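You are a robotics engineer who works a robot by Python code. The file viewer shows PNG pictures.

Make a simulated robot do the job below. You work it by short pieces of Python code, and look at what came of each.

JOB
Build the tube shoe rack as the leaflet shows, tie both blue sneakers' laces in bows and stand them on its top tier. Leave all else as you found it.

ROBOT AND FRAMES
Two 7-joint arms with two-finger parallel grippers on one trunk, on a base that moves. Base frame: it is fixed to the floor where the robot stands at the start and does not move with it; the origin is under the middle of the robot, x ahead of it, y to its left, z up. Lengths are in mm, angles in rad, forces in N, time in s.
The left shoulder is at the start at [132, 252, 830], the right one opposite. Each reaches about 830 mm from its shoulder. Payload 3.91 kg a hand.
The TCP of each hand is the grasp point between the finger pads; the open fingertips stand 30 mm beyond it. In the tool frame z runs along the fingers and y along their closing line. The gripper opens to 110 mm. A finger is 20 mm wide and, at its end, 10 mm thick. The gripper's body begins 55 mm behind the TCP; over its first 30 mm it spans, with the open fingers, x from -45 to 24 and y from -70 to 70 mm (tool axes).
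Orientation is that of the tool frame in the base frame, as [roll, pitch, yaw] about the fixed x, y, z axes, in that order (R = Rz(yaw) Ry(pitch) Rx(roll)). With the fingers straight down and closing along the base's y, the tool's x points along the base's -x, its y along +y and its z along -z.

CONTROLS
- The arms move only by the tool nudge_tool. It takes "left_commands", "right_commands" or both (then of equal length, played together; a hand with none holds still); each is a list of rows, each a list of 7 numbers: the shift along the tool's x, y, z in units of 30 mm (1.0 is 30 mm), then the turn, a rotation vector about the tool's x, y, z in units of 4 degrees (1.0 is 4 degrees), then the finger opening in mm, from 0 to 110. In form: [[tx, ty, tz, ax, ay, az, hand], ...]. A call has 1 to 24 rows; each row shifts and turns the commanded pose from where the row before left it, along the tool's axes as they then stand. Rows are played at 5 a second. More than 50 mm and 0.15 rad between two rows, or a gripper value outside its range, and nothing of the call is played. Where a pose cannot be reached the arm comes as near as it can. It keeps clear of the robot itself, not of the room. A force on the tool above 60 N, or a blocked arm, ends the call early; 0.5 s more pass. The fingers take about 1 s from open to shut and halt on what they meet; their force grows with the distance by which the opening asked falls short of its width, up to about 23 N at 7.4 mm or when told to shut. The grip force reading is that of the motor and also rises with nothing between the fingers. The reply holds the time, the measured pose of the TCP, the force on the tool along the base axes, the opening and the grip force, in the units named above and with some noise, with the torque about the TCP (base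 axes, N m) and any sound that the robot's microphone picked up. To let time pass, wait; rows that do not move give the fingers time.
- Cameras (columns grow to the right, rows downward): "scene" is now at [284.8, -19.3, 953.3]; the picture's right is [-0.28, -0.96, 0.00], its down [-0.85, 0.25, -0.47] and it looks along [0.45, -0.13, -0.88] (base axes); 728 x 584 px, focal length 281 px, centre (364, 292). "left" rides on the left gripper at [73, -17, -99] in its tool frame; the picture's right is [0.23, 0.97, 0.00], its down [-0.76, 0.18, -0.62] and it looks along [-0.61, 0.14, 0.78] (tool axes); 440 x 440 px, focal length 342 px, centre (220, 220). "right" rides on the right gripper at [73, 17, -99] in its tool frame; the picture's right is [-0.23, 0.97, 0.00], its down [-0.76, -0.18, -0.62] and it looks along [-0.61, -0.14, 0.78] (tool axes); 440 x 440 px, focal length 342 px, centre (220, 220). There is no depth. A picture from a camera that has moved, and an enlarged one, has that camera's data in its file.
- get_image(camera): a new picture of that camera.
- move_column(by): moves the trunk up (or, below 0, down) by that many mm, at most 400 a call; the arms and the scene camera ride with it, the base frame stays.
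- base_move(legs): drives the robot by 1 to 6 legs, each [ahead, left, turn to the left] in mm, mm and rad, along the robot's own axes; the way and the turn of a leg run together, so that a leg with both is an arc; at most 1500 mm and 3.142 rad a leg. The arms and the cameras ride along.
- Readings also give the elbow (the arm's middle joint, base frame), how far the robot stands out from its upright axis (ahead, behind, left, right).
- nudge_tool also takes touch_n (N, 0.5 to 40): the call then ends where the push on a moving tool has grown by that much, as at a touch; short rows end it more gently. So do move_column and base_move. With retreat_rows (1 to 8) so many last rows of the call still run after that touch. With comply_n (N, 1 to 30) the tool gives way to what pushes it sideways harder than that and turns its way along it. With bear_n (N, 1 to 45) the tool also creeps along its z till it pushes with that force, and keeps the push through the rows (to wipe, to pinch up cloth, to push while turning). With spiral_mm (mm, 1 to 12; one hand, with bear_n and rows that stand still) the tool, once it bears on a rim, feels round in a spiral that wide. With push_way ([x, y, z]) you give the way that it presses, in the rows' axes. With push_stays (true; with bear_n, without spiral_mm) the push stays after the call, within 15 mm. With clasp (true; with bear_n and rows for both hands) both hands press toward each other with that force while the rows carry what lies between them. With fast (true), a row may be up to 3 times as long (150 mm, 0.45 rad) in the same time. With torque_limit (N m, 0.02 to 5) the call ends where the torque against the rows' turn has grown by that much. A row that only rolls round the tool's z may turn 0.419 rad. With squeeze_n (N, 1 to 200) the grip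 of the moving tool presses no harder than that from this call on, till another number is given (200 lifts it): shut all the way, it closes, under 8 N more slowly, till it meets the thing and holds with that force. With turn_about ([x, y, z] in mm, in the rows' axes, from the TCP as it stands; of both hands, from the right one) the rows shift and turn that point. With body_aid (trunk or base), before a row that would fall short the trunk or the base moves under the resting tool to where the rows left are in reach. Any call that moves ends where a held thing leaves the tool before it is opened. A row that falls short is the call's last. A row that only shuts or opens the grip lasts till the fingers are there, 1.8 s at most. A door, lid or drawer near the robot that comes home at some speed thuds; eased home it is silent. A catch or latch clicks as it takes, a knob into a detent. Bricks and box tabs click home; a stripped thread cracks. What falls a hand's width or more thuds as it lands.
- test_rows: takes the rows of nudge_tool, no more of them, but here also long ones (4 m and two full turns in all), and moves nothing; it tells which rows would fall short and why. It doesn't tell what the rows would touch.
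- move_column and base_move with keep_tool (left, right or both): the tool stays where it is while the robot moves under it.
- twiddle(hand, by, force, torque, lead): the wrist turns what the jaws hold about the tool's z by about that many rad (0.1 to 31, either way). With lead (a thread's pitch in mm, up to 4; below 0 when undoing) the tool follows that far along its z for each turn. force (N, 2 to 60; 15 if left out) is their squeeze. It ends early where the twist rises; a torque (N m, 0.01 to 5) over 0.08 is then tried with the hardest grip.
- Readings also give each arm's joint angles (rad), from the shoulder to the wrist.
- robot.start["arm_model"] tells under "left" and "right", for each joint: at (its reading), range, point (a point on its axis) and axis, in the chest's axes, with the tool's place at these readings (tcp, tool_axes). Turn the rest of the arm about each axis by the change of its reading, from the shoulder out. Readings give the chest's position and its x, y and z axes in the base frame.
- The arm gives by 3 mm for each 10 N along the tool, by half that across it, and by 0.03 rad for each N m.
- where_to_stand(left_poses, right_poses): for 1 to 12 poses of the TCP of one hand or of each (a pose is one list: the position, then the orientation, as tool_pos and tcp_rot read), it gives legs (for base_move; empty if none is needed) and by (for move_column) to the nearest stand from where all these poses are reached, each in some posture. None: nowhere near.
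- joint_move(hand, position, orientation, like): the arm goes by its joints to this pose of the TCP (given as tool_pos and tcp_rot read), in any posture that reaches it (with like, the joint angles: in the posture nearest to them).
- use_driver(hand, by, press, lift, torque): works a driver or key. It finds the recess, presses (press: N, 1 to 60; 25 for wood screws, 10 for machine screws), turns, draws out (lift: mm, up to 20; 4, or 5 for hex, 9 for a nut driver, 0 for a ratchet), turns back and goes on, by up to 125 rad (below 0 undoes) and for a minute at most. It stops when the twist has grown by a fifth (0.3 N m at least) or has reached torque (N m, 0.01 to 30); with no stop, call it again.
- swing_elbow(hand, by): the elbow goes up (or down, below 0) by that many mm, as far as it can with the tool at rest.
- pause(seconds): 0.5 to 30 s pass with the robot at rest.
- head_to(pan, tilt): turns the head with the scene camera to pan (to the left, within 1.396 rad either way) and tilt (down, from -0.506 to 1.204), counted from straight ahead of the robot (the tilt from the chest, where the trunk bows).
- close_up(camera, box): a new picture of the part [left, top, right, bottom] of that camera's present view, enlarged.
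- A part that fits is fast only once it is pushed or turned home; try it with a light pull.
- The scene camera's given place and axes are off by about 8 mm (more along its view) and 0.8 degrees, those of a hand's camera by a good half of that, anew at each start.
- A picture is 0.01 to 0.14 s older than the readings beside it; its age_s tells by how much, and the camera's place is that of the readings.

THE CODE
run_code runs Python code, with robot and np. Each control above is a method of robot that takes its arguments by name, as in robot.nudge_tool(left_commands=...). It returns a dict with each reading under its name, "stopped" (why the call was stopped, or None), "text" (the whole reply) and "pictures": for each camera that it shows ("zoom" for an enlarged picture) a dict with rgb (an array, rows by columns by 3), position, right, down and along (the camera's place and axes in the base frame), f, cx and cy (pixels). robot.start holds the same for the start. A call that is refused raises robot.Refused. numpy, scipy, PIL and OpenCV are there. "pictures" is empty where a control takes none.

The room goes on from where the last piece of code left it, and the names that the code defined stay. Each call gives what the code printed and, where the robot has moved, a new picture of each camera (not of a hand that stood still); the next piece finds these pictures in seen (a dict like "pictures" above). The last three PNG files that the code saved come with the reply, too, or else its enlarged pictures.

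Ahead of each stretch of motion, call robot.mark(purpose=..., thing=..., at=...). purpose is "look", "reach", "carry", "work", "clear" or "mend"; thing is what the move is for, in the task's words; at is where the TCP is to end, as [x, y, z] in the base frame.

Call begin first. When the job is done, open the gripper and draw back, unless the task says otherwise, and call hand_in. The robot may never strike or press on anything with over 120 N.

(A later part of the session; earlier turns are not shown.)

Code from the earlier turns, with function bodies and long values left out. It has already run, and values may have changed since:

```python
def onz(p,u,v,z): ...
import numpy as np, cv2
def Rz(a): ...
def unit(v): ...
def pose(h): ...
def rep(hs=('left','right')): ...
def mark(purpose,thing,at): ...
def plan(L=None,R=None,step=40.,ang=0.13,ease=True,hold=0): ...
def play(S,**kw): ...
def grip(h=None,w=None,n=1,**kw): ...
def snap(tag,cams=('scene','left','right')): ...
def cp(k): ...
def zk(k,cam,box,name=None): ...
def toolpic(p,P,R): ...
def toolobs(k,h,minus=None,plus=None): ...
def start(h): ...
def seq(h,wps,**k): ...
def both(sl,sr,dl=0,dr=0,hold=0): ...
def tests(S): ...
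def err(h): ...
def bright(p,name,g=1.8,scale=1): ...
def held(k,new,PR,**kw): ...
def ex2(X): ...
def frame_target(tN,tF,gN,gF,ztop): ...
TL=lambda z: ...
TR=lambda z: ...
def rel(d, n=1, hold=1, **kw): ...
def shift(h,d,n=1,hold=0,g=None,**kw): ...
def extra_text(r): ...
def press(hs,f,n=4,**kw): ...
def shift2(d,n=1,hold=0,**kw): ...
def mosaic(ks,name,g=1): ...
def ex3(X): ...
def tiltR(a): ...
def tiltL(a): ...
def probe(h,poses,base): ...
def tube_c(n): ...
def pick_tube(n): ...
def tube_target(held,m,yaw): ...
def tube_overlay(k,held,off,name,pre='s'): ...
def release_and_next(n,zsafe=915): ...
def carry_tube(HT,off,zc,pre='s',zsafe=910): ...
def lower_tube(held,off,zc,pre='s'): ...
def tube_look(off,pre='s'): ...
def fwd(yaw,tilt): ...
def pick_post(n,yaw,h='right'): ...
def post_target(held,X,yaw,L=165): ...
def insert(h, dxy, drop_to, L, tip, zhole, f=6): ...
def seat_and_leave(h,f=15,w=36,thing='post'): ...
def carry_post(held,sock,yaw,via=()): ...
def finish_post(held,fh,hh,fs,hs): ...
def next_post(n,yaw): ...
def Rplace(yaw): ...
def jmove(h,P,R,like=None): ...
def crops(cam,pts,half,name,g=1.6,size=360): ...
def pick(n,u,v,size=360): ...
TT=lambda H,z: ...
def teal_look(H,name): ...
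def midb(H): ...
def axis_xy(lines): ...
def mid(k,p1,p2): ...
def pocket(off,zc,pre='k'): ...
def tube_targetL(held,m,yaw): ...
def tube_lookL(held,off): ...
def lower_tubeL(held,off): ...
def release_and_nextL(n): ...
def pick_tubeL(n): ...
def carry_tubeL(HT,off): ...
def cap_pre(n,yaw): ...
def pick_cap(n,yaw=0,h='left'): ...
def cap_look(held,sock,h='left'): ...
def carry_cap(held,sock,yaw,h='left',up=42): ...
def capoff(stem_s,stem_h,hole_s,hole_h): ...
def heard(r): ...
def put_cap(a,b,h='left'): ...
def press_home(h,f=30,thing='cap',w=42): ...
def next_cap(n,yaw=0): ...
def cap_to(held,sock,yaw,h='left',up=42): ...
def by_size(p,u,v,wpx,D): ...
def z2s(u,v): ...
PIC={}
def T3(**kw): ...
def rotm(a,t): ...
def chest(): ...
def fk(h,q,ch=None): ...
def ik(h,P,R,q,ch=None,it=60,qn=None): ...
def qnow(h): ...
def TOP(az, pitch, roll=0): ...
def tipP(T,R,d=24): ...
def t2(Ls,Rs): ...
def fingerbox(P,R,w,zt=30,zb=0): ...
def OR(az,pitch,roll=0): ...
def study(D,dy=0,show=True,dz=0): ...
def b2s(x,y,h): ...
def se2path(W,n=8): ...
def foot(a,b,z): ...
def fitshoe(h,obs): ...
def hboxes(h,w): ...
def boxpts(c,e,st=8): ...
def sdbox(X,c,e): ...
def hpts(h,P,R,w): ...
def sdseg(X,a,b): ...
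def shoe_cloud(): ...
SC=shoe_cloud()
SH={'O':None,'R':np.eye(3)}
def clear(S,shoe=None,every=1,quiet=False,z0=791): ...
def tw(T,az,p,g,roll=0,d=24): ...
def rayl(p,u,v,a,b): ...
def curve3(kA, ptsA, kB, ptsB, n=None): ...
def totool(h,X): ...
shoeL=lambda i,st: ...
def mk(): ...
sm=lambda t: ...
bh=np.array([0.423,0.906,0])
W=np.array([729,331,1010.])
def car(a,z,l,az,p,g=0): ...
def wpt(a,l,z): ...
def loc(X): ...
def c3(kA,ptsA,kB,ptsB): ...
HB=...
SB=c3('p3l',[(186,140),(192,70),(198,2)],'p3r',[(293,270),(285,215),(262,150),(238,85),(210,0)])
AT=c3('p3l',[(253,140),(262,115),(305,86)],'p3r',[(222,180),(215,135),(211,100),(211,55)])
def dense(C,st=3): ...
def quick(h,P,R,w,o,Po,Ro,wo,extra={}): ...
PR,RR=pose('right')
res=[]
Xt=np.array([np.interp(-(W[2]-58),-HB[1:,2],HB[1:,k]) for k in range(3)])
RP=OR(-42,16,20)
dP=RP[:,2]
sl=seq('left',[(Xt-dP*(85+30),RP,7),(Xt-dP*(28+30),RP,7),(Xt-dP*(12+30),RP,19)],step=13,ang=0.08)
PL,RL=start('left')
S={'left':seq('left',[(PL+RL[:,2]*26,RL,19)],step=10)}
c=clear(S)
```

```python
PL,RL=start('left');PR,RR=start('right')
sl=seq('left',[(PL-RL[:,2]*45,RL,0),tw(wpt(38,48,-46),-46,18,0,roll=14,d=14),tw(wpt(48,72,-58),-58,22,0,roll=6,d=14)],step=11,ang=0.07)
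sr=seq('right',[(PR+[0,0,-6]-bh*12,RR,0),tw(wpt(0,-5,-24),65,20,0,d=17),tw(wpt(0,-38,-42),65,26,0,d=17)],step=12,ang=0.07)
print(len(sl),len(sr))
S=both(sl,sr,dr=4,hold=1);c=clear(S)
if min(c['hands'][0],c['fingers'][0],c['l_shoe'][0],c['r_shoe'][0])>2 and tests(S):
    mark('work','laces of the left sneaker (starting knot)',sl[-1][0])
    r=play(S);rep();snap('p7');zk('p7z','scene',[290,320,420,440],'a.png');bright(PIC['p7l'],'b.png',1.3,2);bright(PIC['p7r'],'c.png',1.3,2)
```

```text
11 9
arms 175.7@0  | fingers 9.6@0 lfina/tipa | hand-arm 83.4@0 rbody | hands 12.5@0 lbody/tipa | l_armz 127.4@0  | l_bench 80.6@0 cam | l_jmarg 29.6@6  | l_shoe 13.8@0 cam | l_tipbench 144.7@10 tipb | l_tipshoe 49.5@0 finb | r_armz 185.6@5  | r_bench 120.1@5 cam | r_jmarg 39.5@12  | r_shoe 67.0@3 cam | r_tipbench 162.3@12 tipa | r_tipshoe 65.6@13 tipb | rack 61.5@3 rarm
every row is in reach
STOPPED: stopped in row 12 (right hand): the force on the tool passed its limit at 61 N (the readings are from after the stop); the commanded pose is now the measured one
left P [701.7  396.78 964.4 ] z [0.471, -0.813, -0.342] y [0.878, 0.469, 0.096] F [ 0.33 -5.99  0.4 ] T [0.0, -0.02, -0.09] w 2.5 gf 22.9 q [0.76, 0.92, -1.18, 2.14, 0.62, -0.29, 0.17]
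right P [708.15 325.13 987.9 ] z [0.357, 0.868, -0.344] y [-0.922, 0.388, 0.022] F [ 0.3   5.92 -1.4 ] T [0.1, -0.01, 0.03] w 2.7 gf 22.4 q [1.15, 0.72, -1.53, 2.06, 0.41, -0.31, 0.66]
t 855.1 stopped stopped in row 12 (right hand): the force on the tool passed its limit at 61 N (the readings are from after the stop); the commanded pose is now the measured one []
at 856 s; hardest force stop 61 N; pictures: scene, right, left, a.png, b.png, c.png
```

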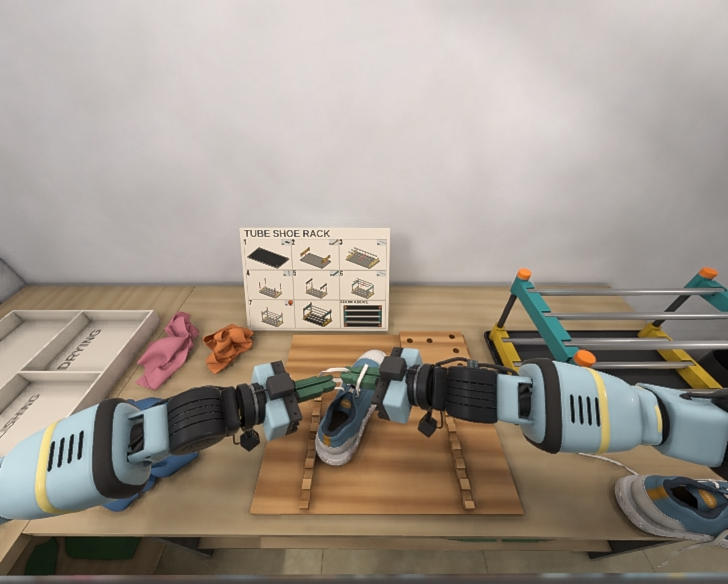

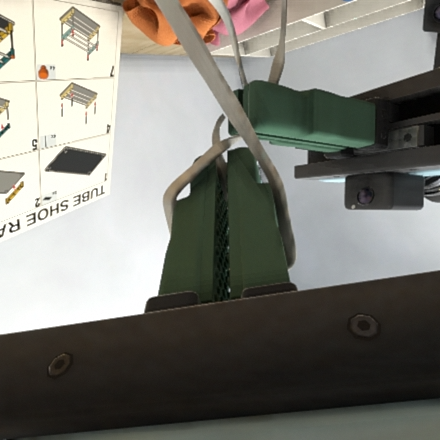

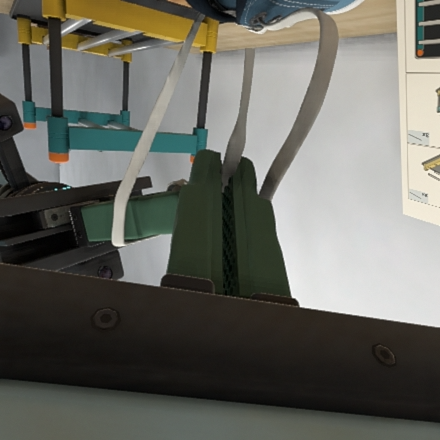

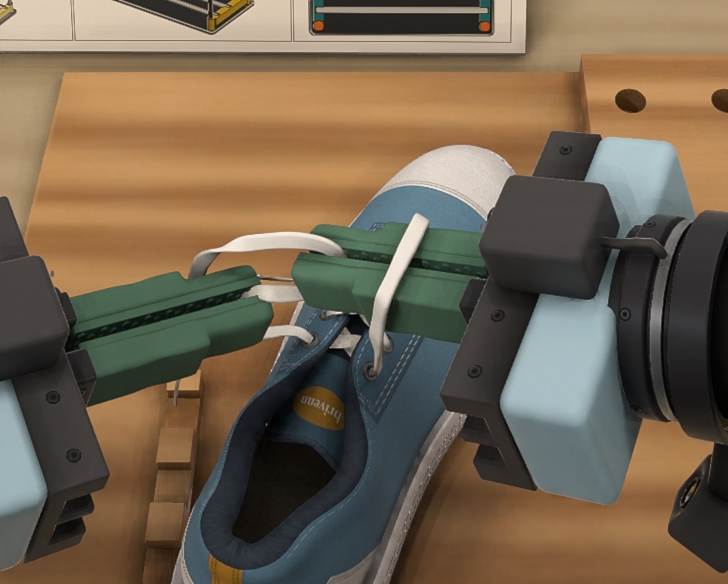

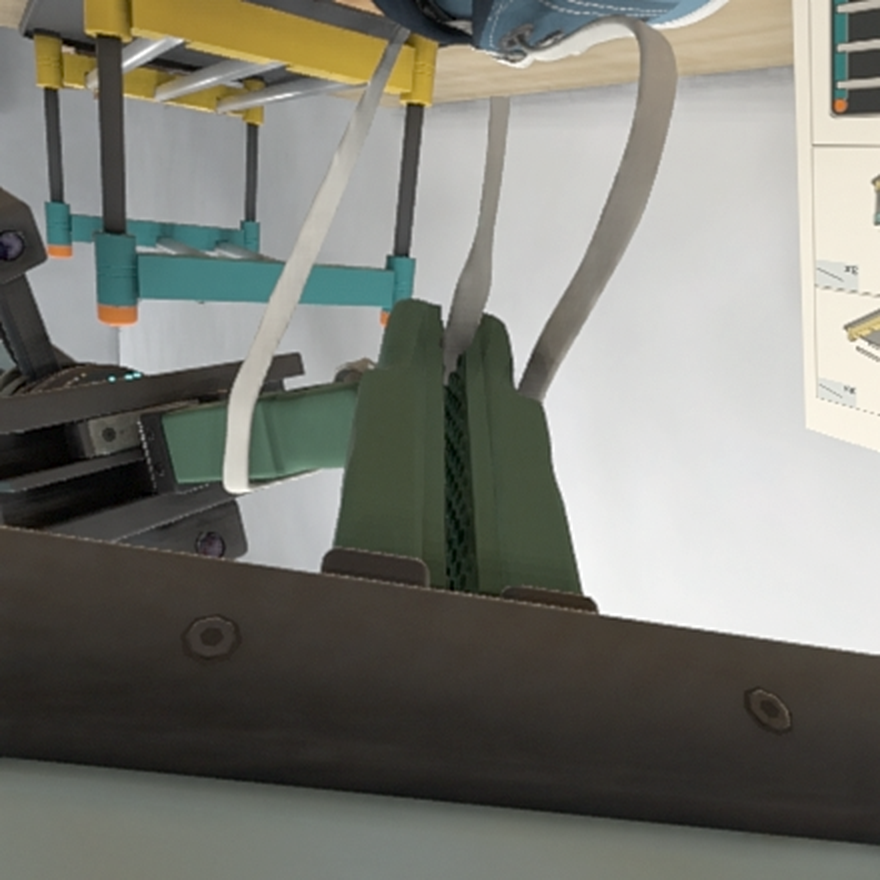

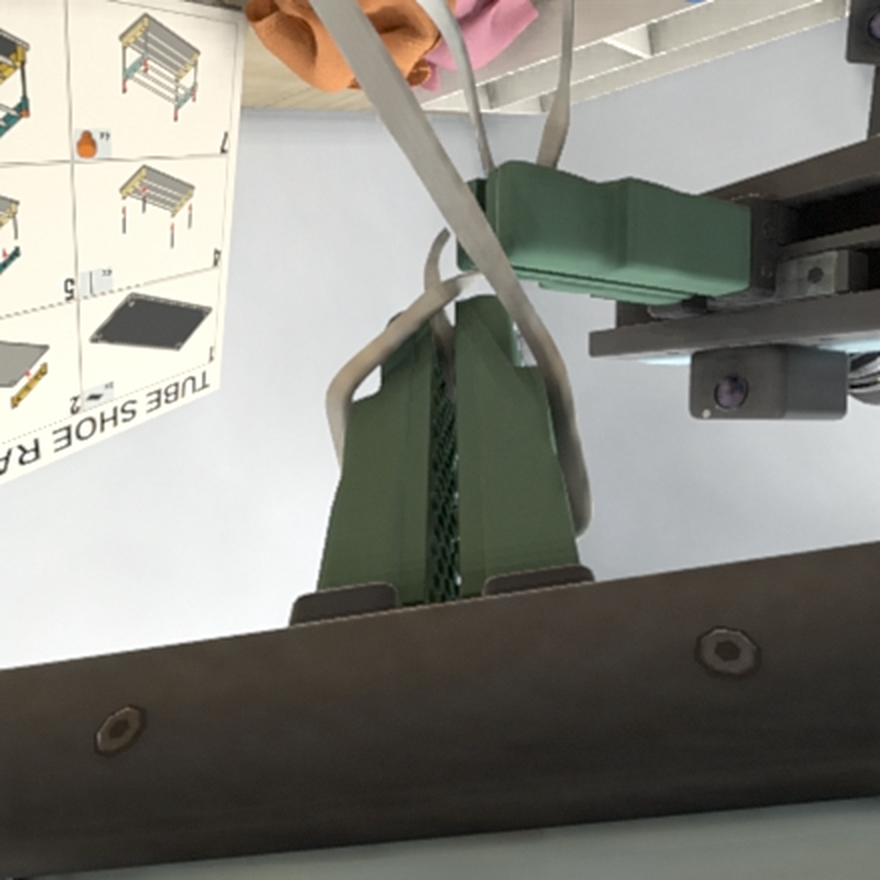

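```python
CMD={}
p=cp('p7z');eL=onz(p,311,340,893);eR=onz(p,371,371,893);hl=onz(p,225,560,893);print(eL,eR,hl)
print('eyelet tri',T3(p7z=(311,340),p7l=(258,22)))
O=(eL+eR)/2;SH['O']=O;SH['R']=Rz(np.degrees(np.arctan2(*(O-hl)[[1,0]])));print(O,np.degrees(np.arctan2(*(O-hl)[[1,0]])))
PL,RL=start('left');PR,RR=start('right');Cc=PR-RR[:,2]*12;print('collar',Cc,'left pad',PL+RL[:,2]*14)
def rp(C,az,pt): R=OR(az,pt);return (np.array(C,float)+R[:,2]*12,R,0)
sr=seq('right',[rp(Cc+[3,6,-4],66,26),rp(eR+[-12,-24,84],65,62)],step=8,ang=0.06)
sl=seq('left',[tw(PL+RL[:,2]*14+[2,-8,-8],-62,22,0,roll=4,d=14),tw(eR+[0,34,36],-76,26,0,d=14)],step=6,ang=0.05)
N=max(len(sl),len(sr));print(len(sl),len(sr))
S=plan(L=[sl[2],sl[-1]],R=[sr[2],sr[-1]],step=7,ang=0.06);c=clear(S);tests(S)
print([round(float(np.linalg.norm(a[0]+a[1]@[-10,0,14]-(b[0]+b[1]@[10,-16,-12])))) for a,b in zip(S['left'],S['right'])])
```

```text
[735.62 356.09 893.  ] [721.49 330.22 893.  ] [645.75 383.81 893.  ]
eyelet tri (array([738.29, 356.53, 888.55]), [0.2, 0.2])
[728.56 343.16 893.  ] -26.147600992021015
collar [703.87 314.71 992.03] left pad [708.3  385.4  959.61]
8 14
arms 216.6@13  | fingers 5.7@2 rtipa/tipb | hand-arm 149.2@13 rbody | hands 74.7@13 rbody/body | l_armz 169.6@13  | l_bench 86.1@13 cam | l_jmarg 36.0@13  | l_shoe 46.1@13 body | l_tipbench 122.0@13 tipb | l_tipshoe 18.5@13 tipa | r_armz 208.4@0  | r_bench 128.9@0 cam | r_jmarg 43.7@4  | r_shoe 110.0@2 body | r_tipbench 144.2@13 tipa | r_tipshoe 43.0@13 tipb | rack 65.3@0 rarm
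every row is in reach
[76, 73, 70, 70, 70, 71, 72, 72, 73, 74, 75, 75, 76, 77]
at 856 s; pictures: scene
```

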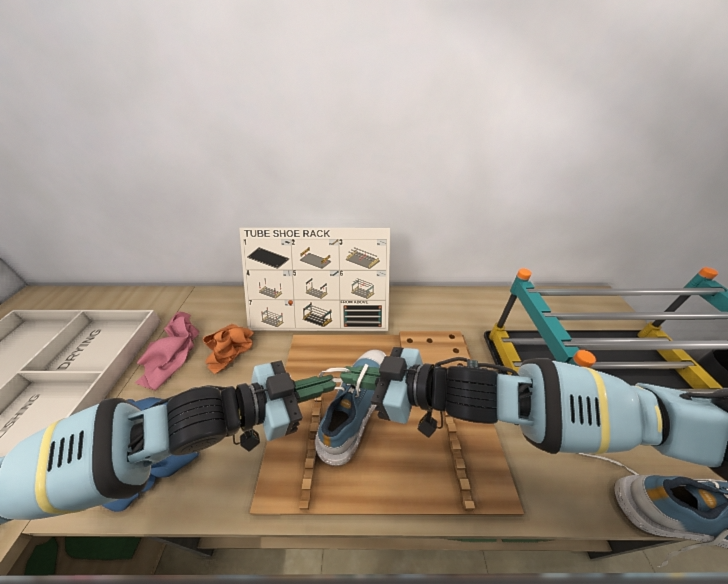

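```python
Lw=[tw(PL+RL[:,2]*14+[3,-9,-12],-62,22,0,roll=4,d=14),tw(eR+[4,23,34],-76,26,0,d=14)]
S=plan(L=Lw,R=[sr[2],sr[-1]],step=7,ang=0.06);c=clear(S)
print([round(float(np.linalg.norm(a[0]+a[1]@[-10,0,14]-(b[0]+b[1]@[10,-16,-12])))) for a,b in zip(S['left'],S['right'])])
if c['fingers'][0]>1:
    mark('mend','laces of the left sneaker (turn caught on the fingers)',S['right'][-1][0])
    r=play({h:s[:3] for h,s in S.items()});rep()
    r=play({h:s[3:] for h,s in S.items()},touch_n=6);rep();snap('p8');zk('p8z','scene',[300,330,410,430],'a.png');bright(PIC['p8l'],'b.png',1.3,2);bright(PIC['p8r'],'c.png',1.3,2)
```

```text
arms 207.1@13  | fingers 6.2@2 ltipb/tipa | hand-arm 139.1@13 rbody | hands 67.4@13 lbody/body | l_armz 167.7@13  | l_bench 84.1@13 cam | l_jmarg 37.7@0  | l_shoe 40.0@13 body | l_tipbench 120.0@13 tipb | l_tipshoe 16.4@13 tipa | r_armz 208.4@0  | r_bench 128.9@0 cam | r_jmarg 43.7@4  | r_shoe 110.0@2 body | r_tipbench 144.2@13 tipa | r_tipshoe 43.0@13 tipb | rack 65.3@0 rarm
[76, 73, 70, 70, 70, 69, 69, 69, 69, 68, 68, 68, 68, 68]
left P [706.21 391.74 956.8 ] z [0.446, -0.819, -0.361] y [0.889, 0.451, 0.075] F [0.08 0.18 0.3 ] T [-0.03, -0.01, 0.02] w 2.5 gf 22.8 q [0.82, 0.91, -1.24, 2.1, 0.67, -0.28, 0.15]
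right P [711.41 328.15 980.  ] z [0.364, 0.804, -0.47] y [-0.91, 0.414, 0.003] F [ 0.2  -0.53 -0.1 ] T [-0.03, 0.01, -0.01] w 2.7 gf 22.7 q [1.25, 0.68, -1.6, 2.07, 0.5, -0.47, 0.65]
t 856.6 stopped None []
left P [722.73 366.64 933.1 ] z [0.212, -0.871, -0.443] y [0.972, 0.237, -0.001] F [-0.29  0.57 -0.2 ] T [-0.02, -0.01, -0.02] w 2.5 gf 22.8 q [1.63, 0.69, -2.19, 1.88, 1.17, 0.16, 0.06]
right P [712.34 311.98 966.3 ] z [0.205, 0.424, -0.882] y [-0.901, 0.433, -0.001] F [0.25 0.55 0.5 ] T [-0.01, 0.02, -0.01] w 2.7 gf 22.5 q [1.65, 0.49, -1.83, 1.98, 1.13, -0.89, 0.52]
t 859.6 stopped None []
at 862 s; pictures: scene, right, left, a.png, b.png, c.png
```

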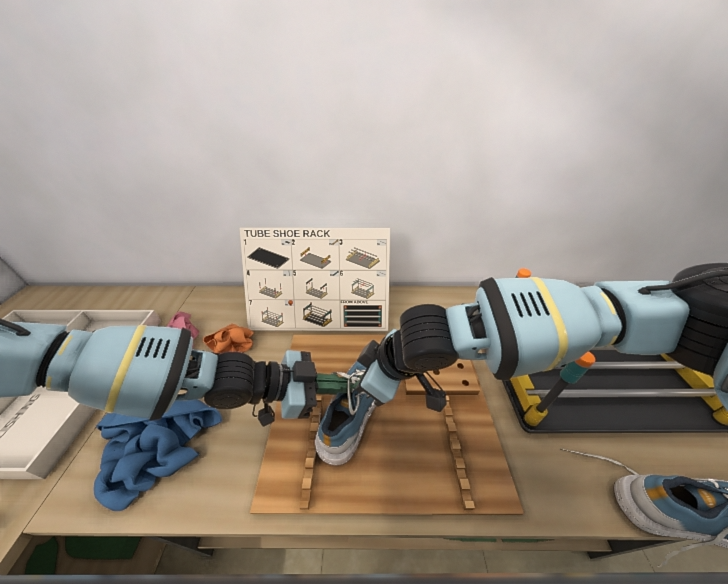

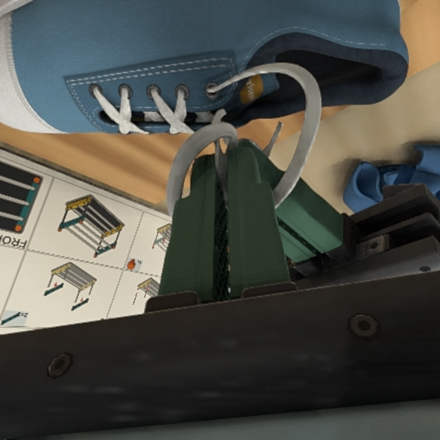

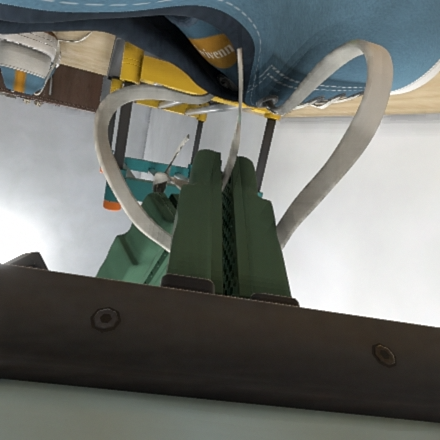

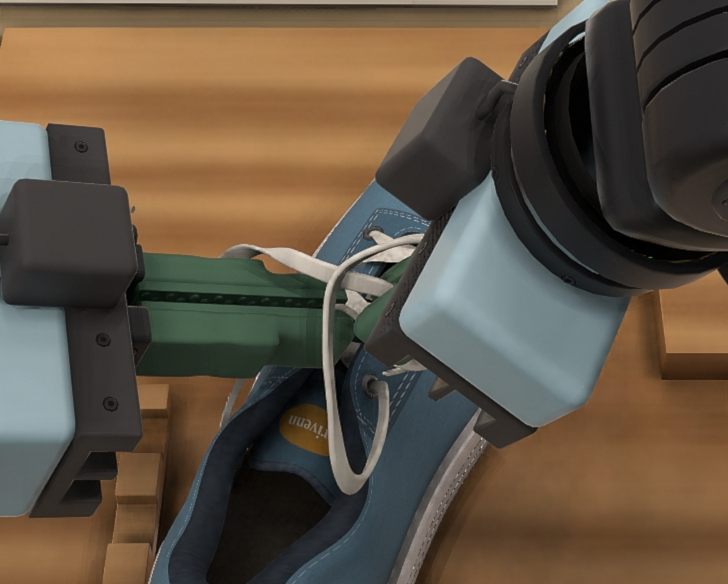

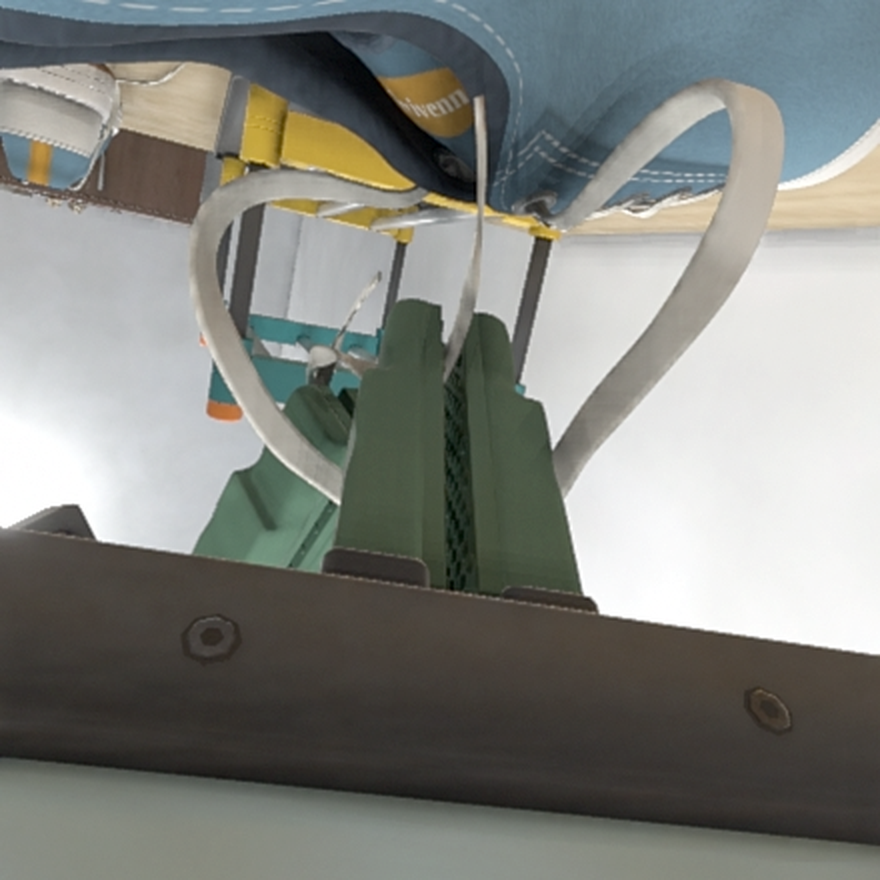

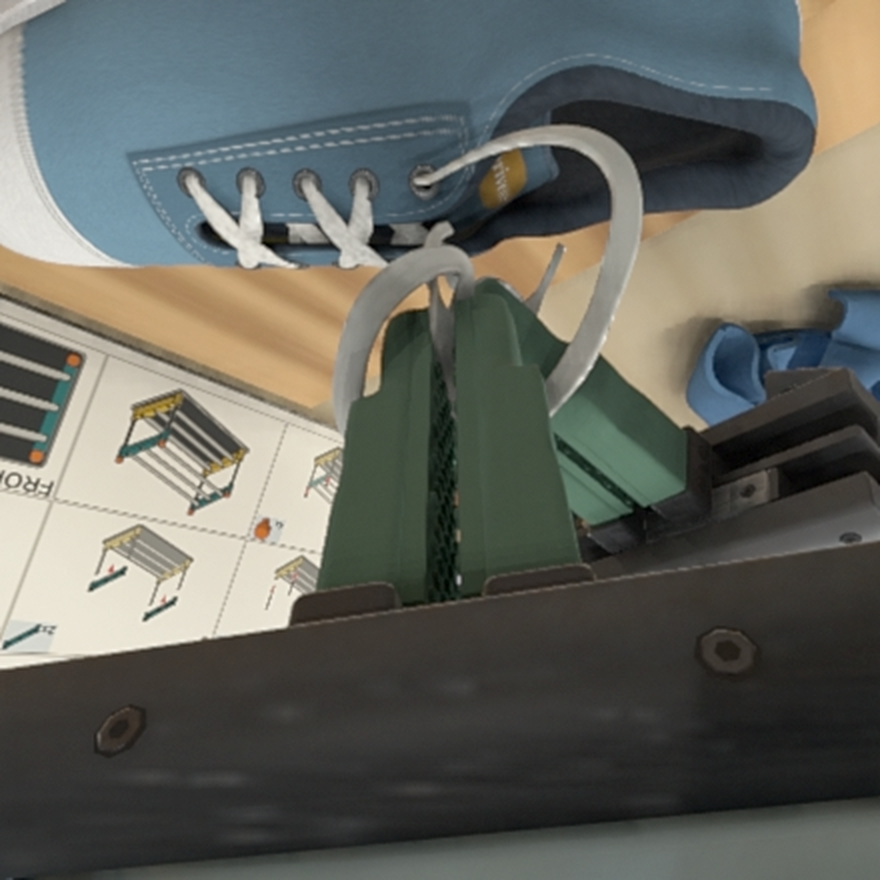

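```python
PL,RL=start('left');PR,RR=start('right')
O=np.array([O[0],O[1],889.]);SH['O']=O;ed=unit(eL-eR)
Rw=[(PR-RR[:,2]*28,RR,0),tw(O-ed*78+[0,0,80],63,48,0,d=17)]
Lw=[(PL+[0,6,4],RL,0),tw(O+ed*62+[0,0,52],-84,28,0,d=14)]
S=plan(L=Lw,R=Rw,step=8,ang=0.06);c=clear(S)
mark('work','laces of the left sneaker (starting knot)',S['right'][-1][0])
if tests(S): r=play(S,touch_n=4);rep();snap('p9');zk('p9z','scene',[290,330,420,440],'a.png');bright(PIC['p9l'],'b.png',1.3,2);bright(PIC['p9r'],'c.png',1.3,2)
```

```text
arms 212.1@0  | fingers 16.9@0 rtipa/tipb | hand-arm 144.0@0 rbody | hands 72.1@0 lbody/body | l_armz 169.5@0  | l_bench 86.2@0 cam | l_jmarg 0.0@8  | l_shoe 46.6@0 body | l_tipbench 122.0@0 tipa | l_tipshoe 22.4@0 tipa | r_armz 274.0@9  | r_bench 182.1@9 cam | r_jmarg 28.8@9  | r_shoe 134.8@0 body | r_tipbench 148.0@0 tipb | r_tipshoe 50.9@0 tipb | rack 81.7@0 lcam
every row is in reach
left P [756.46 410.78 945.6 ] z [0.092, -0.879, -0.468] y [0.995, 0.104, -0.0] F [ 0.23 -0.22  0.  ] T [-0.02, 0.02, 0.01] w 2.5 gf 22.9 q [1.89, 0.59, -2.5, 1.71, 0.74, 0.49, 0.59]
right P [683.84 262.46 979.4 ] z [0.312, 0.594, -0.742] y [-0.887, 0.462, -0.003] F [-0.23  0.22 -0.9 ] T [0.0, -0.01, -0.01] w 2.7 gf 23.8 q [1.52, 0.78, -1.78, 2.23, 0.8, -0.74, 0.63]
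t 865.2 stopped None []
at 866 s; pictures: scene, right, left, a.png, b.png, c.png
```

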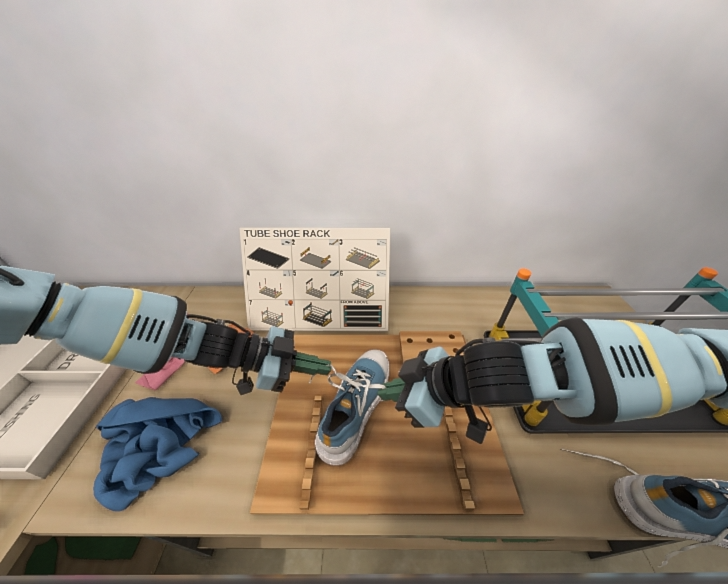

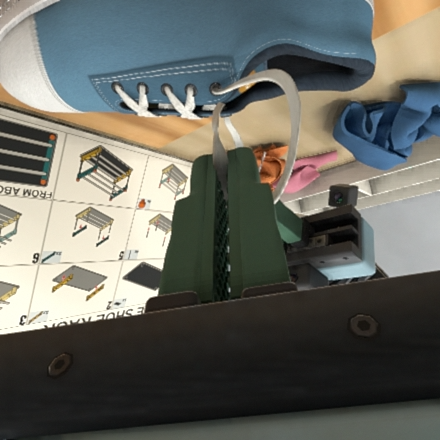

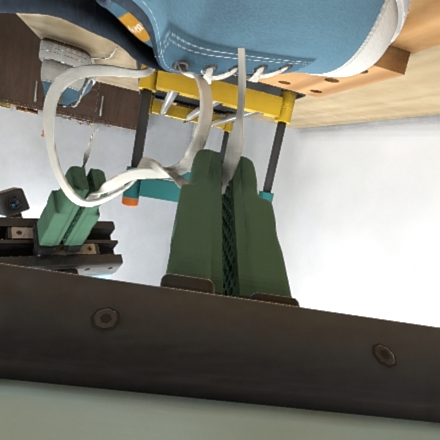

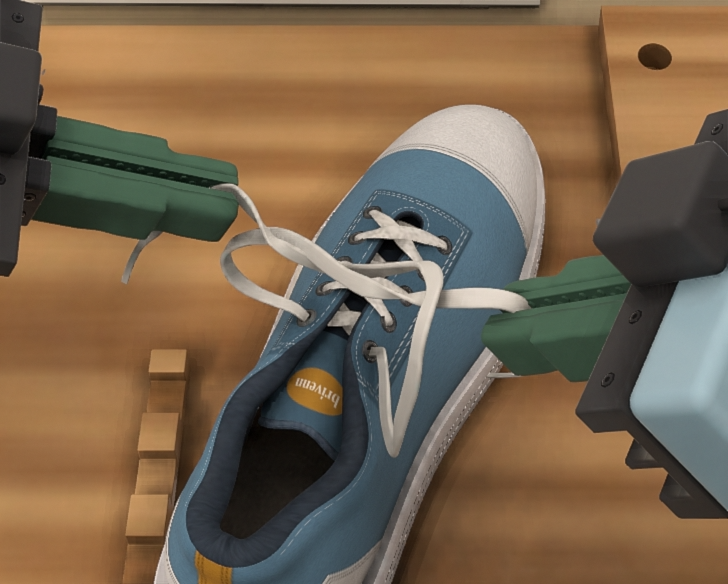

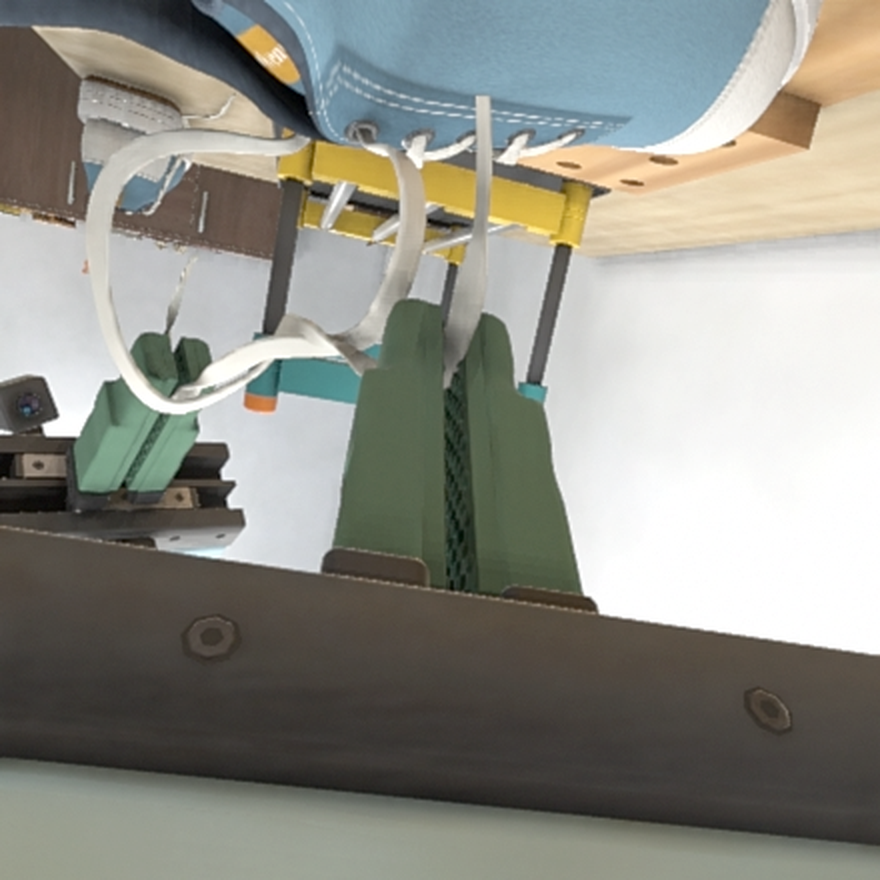

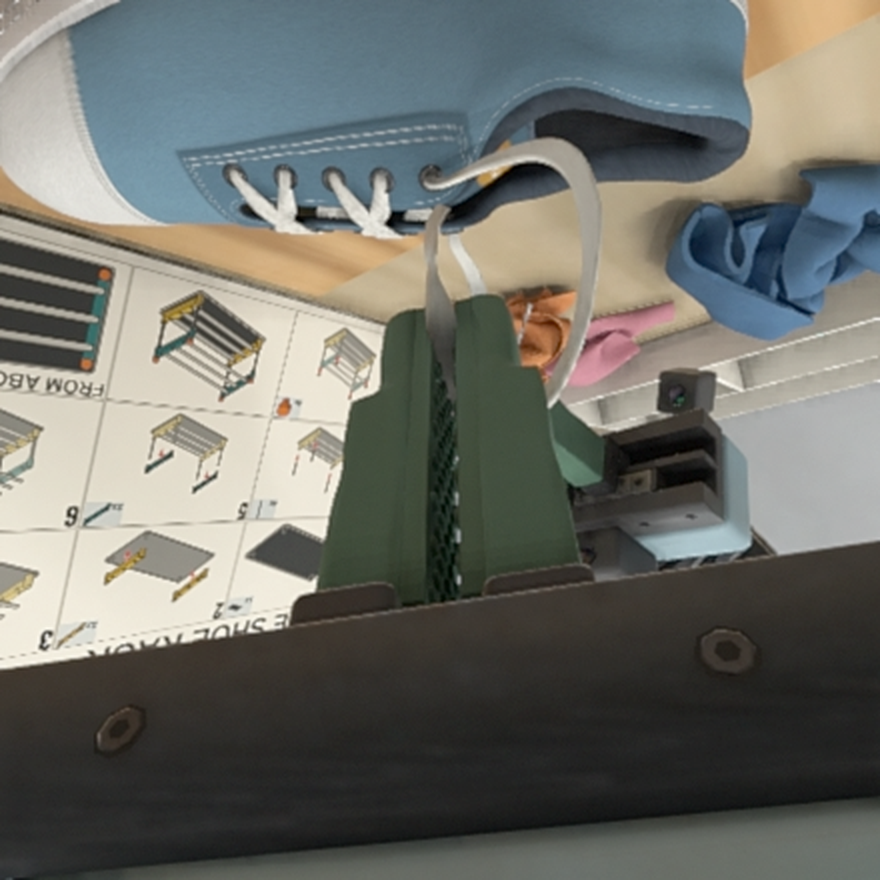

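```python
def qpath(h,s):
    q=qnow(h);out=[]
    for P,R,g in s: q,e,ps=ik(h,P,R,q,it=25);out.append(q.copy())
    return np.array(out),ps
p_,r_,ps,ax=fk('left',qnow('left'));f=unit(ps[5]-ps[3]);print('forearm az',np.degrees(np.arctan2(f[1],f[0])),'pitch',np.degrees(np.arcsin(-f[2])),ps[3])
for az,pt in[(-84,55),(-75,55),(-68,58),(-90,60),(-100,50)]:
    s=seq('left',[tw(O+ed*170+[0,0,18],az,pt,0,d=14)],step=9,ang=0.06);Q,ps=qpath('left',s);print(az,pt,Q[-1],np.round(ps[3]),'maxstep',np.abs(np.diff(Q,axis=0)).max().round(2))
s=seq('right',[tw(O-ed*125+[0,0,18],60,36,0,d=17)],step=9,ang=0.06);Q,ps=qpath('right',s);print(Q[-1],np.round(ps[3]))
```

```text
forearm az -52.07306044324578 pitch 48.830062926022215 [ 614.99  738.45 1267.5 ]
-84 55 [ 1.98  0.55 -2.57  1.53 -0.2   0.48  1.53] [ 618.  728. 1294.] maxstep 0.09
-75 55 [ 2.    0.57 -2.57  1.61 -0.27  0.33  1.71] [ 613.  736. 1299.] maxstep 0.12
-68 58 [ 2.03  0.56 -2.57  1.67 -0.54  0.24  2.11] [ 614.  730. 1309.] maxstep 0.21
-90 60 [ 1.99  0.5  -2.57  1.49 -0.34  0.55  1.6 ] [ 625.  714. 1300.] maxstep 0.11
-100 50 [ 1.92  0.49 -2.57  1.33 -0.04  0.78  1.16] [ 628.  712. 1276.] maxstep 0.09
[ 1.15  0.97 -1.7   2.22  0.3  -0.46  0.74] [ 502. -193. 1126.]
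at 866 s; pictures: none, as the robot has not moved
```

```python
S=plan(L=[tw(O+ed*150+[0,0,22],-86,32,0,d=14),tw(O+ed*185+[0,0,10],-88,34,0,d=14)],R=[tw(O-ed*122+[0,0,28],61,36,0,d=17),tw(O-ed*145+[0,0,10],60,32,0,d=17)],step=10,ang=0.06);c=clear(S)
mark('work','laces of the left sneaker (pull the starting knot down)',S['right'][-1][0])
if tests(S): r=play(S,touch_n=5);rep();snap('q0');zk('q0z','scene',[310,350,400,430],'a.png')
```

```text
arms 340.3@0  | fingers 112.1@0 ltipb/tipb | hand-arm 245.1@0 rtipa | hands 155.0@0 rtipa/body | l_armz 164.3@13  | l_bench 75.2@13 cam | l_jmarg 0.0@3  | l_shoe 94.1@0 body | l_tipbench 90.8@13 tipb | l_tipshoe 47.0@0 tipb | r_armz 159.8@13  | r_bench 71.9@13 cam | r_jmarg 26.5@4  | r_shoe 164.9@5 body | r_tipbench 92.6@13 tipa | r_tipshoe 82.0@5 tipa | rack 56.1@13 rcam
every row is in reach
left P [816.62 517.4  907.3 ] z [0.025, -0.83, -0.557] y [0.999, 0.034, -0.005] F [ 0.95 -0.33  0.6 ] T [-0.02, -0.02, 0.0] w 2.5 gf 24.0 q [1.72, 0.67, -2.36, 1.27, 0.12, 0.81, 1.03]
right P [652.24 202.37 907.2 ] z [0.425, 0.733, -0.531] y [-0.863, 0.504, 0.005] F [0.49 0.11 0.2 ] T [0.01, -0.04, -0.04] w 2.7 gf 23.1 q [1.0, 1.04, -1.62, 2.2, 0.18, -0.35, 0.77]
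t 871.3 stopped None []
at 873 s; pictures: scene, right, left, a.png
```

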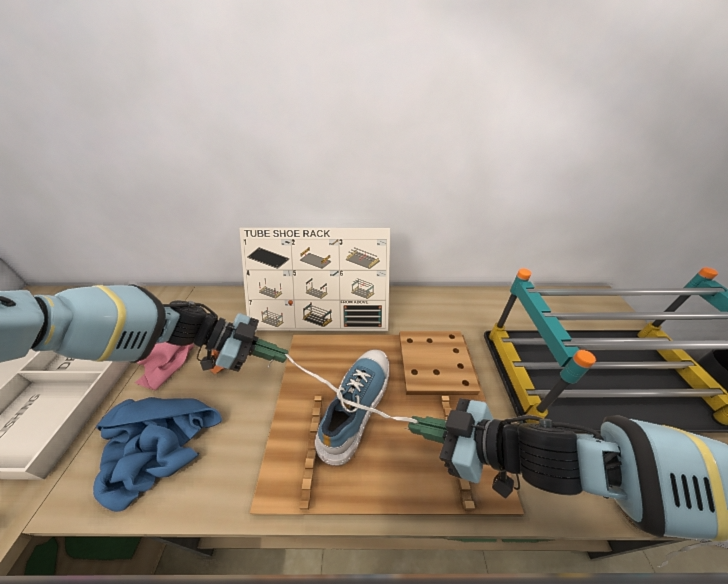

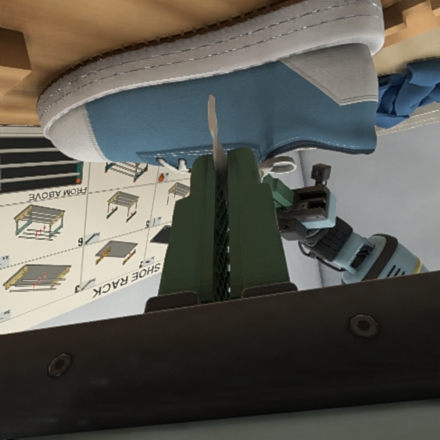

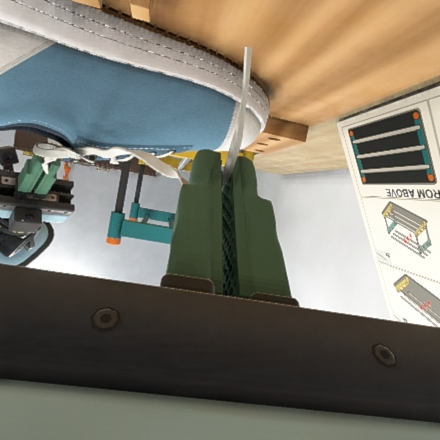

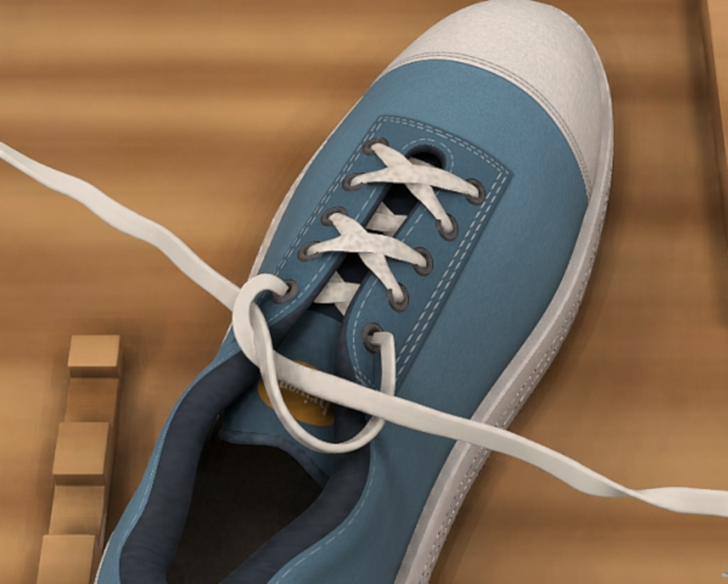

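```python
r=shift2({'left':ed*45+[0,0,-3],'right':-ed*18+[0,0,-3]},n=8,touch_n=6);rep();snap('q1');zk('q1z','scene',[320,365,390,425],'a.png')
```

```text
left P [838.46 555.79 903.3 ] z [0.024, -0.83, -0.557] y [0.999, 0.033, -0.005] F [-0.69  0.65  0.3 ] T [-0.01, 0.04, -0.05] w 2.5 gf 23.5 q [1.6, 0.71, -2.18, 1.09, -0.07, 0.96, 1.12]
right P [642.99 186.81 903.7 ] z [0.426, 0.731, -0.534] y [-0.863, 0.506, 0.004] F [ 0.69  0.78 -0.3 ] T [-0.02, -0.0, -0.01] w 2.7 gf 23.2 q [0.97, 1.09, -1.61, 2.22, 0.16, -0.31, 0.76]
t 877.3 stopped None []
at 878 s; pictures: scene, right, left, a.png
```

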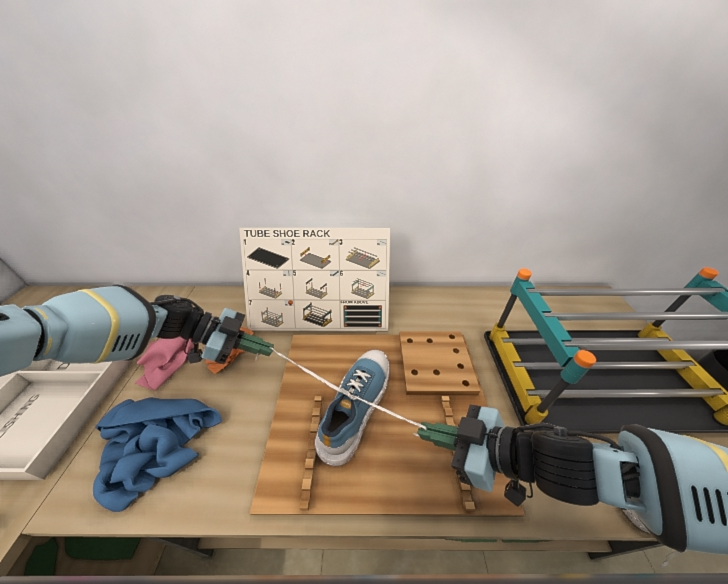

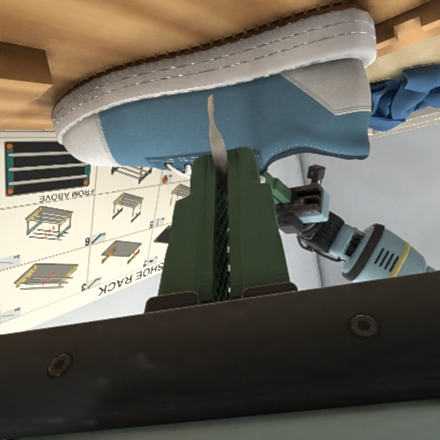

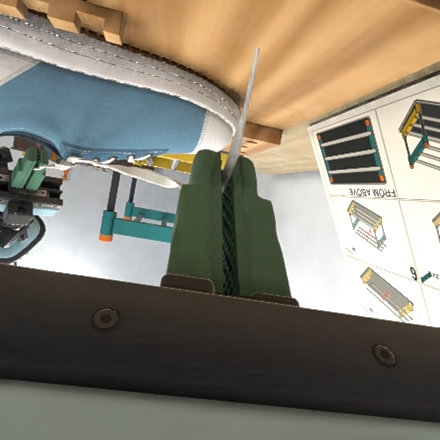

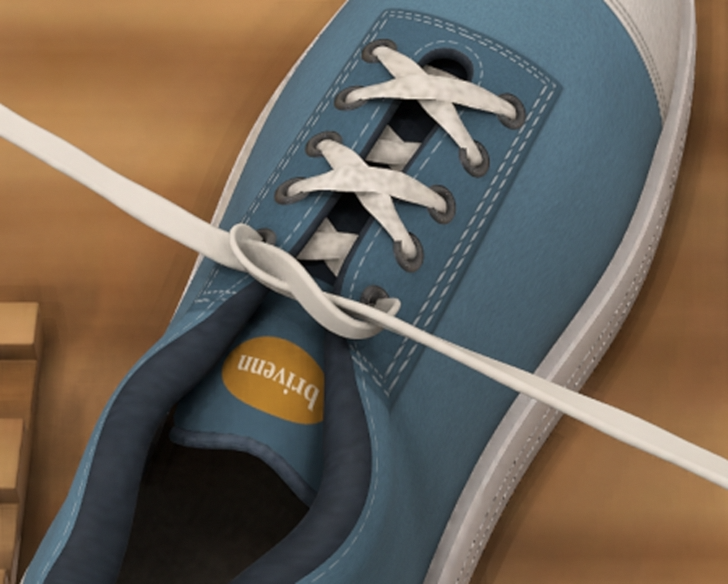

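```python
r=shift2({'left':ed*20+[0,0,-2],'right':-ed*14+[0,0,-2]},n=10,touch_n=7);rep();snap('q2');zk('q2z','scene',[320,365,390,425],'a.png')
for h in('left','right'):
    P,R=pose(h);print(h,np.linalg.norm(P+R@[-10,0,16]-O))
```

```text
STOPPED: stopped in row 7 (right hand): the force on the tool changed by as much as was asked; the commanded pose now lies on the row's line, as far along as the tool got
left P [843.31 563.46 902.5 ] z [0.022, -0.83, -0.557] y [1.0, 0.031, -0.006] F [-1.21 -1.43  0.4 ] T [0.0, 0.03, -0.07] w 2.5 gf 23.2 q [1.59, 0.7, -2.17, 1.04, -0.06, 0.99, 1.12]
right P [640.51 183.33 904.1 ] z [0.427, 0.732, -0.532] y [-0.863, 0.506, 0.004] F [ 1.21  2.63 -0.1 ] T [-0.02, 0.01, -0.04] w 2.7 gf 23.3 q [0.96, 1.11, -1.61, 2.22, 0.15, -0.3, 0.76]
t 879.8 stopped stopped in row 7 (right hand): the force on the tool changed by as much as was asked; the commanded pose now lies on the row's line, as far along as the tool got []
left 232.49041736242273
right 164.30988443179046
at 880 s; pictures: scene, right, left, a.png
```

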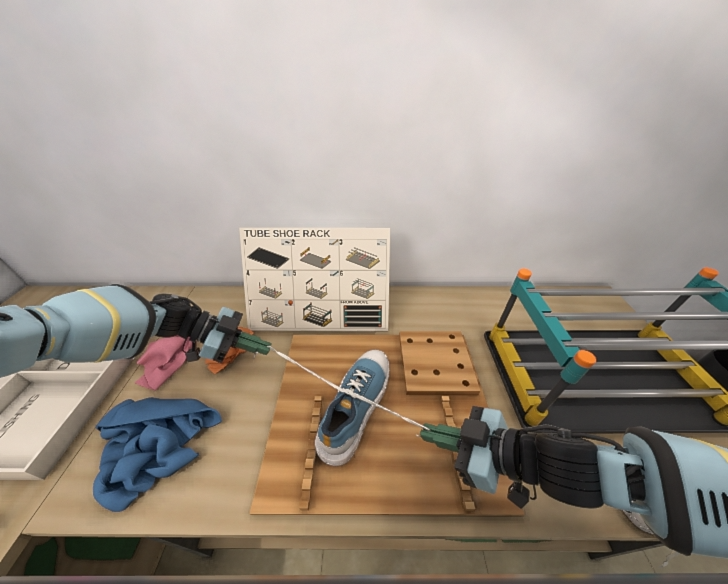

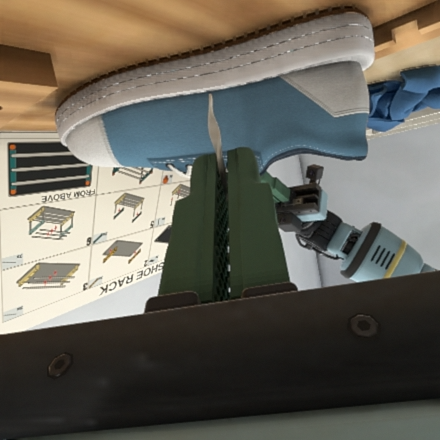

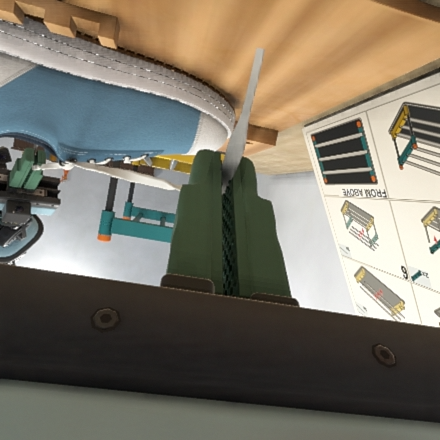

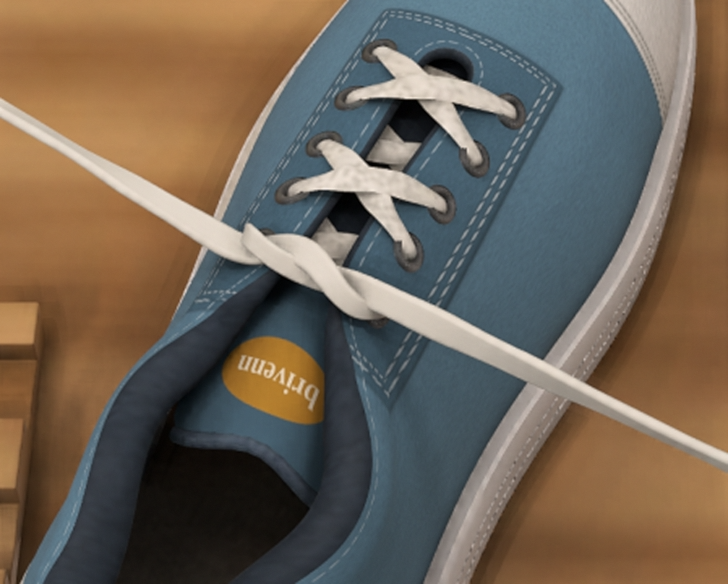

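```python
p=cp('q2z');eL=onz(p,262,240,889);eR=onz(p,372,308,889);KN=onz(p,312,272,893);hl=onz(cp('q2s'),324,441,889);print(eL,eR,KN,hl)
O=np.array([KN[0],KN[1],889.]);SH['O']=O;ed=unit(eL-eR);SH['R']=Rz(-26)
ud=-Rz(-26)@[0,1,0];vd=Rz(-26)@[1,0,0]
def sp(u,v,z): return KN+ud*u+vd*v+[0,0,z]
PL,RL=start('left');PR,RR=start('right')
sr=seq('right',[tw(sp(118,0,70),62,38,0,d=17),tw(sp(45,15,128),66,48,0,d=17)],step=22)
for mid in[(-62,52),(-55,56),(-70,55)]:
    sl=seq('left',[tw(sp(-165,-60,50),-72,42,0,d=14),tw(sp(-70,-170,62),*mid,0,d=14),tw(sp(40,-175,10),-48,68,0,d=14),tw(sp(100,-120,-62),-50,72,0,d=14)],step=24)
    Q,ps=qpath('left',sl);print(mid,Q[-1],np.round(ps[3]),'maxstep',np.abs(np.diff(Q,axis=0)).max().round(2),np.round(Q[:,5],1))
S=both(sl,sr,hold=1);tests(S);c=clear(S);print(sl[-1][0],len(sl))
```

```text
[738.83 355.59 889.  ] [723.24 331.62 889.  ] [729.22 344.33 893.  ] [637.5  387.73 889.  ]
(-62, 52) [ 1.49  0.22 -2.13  2.09  0.69 -1.1   1.31] [ 644.  616. 1151.] maxstep 0.47 [ 0.9  0.7  0.6  0.4  0.3  0.2  0.1 -0.  -0.1 -0.3 -0.4 -0.6 -0.7 -0.9 -1.  -1.1 -1.2 -1.2 -1.2 -1.1 -1.1 -1.1]
(-55, 56) [ 1.54  0.19 -2.17  2.09  0.7  -1.06  1.37] [ 649.  607. 1164.] maxstep 0.57 [ 0.9  0.7  0.6  0.4  0.3  0.2  0.  -0.1 -0.2 -0.4 -0.6 -0.7 -0.8 -0.9 -1.  -1.1 -1.2 -1.1 -1.1 -1.1 -1.1 -1.1]
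(-70, 55) [ 1.45  0.24 -2.09  2.09  0.68 -1.13  1.27] [ 639.  623. 1139.] maxstep 0.62 [ 0.9  0.7  0.6  0.4  0.3  0.2  0.1  0.  -0.1 -0.2 -0.4 -0.5 -0.7 -0.8 -1.  -1.1 -1.2 -1.2 -1.2 -1.2 -1.1 -1.1]
left hand would fall short: row 15, 18, 19, 20, 21 (row 15: joint 4, 7 at its end (1 is at the shoulder); short by 24.0 mm and 0.087 rad; another posture of the arm reaches the last pose; with body_aid the robot looks for a place from which the rows are in reach)
arms 154.7@22  | fingers 168.9@20 rtipa/fina | hand-arm 76.8@22 rbody | hands 96.4@22 rbody/flange | l_armz 167.4@0  | l_bench 78.1@0 cam | l_jmarg 0.0@5  | l_shoe 18.2@22 body | l_tipbench 21.7@22 tipb | l_tipshoe 50.4@18 tipa | r_armz 167.3@0  | r_bench 79.0@0 cam | r_jmarg 21.5@3  | r_shoe 186.9@6 body | r_tipbench 97.4@0 tipb | r_tipshoe 104.3@6 tipa | rack 66.2@0 rcam
[574.74 310.37 844.31] 22
at 880 s; pictures: scene
```

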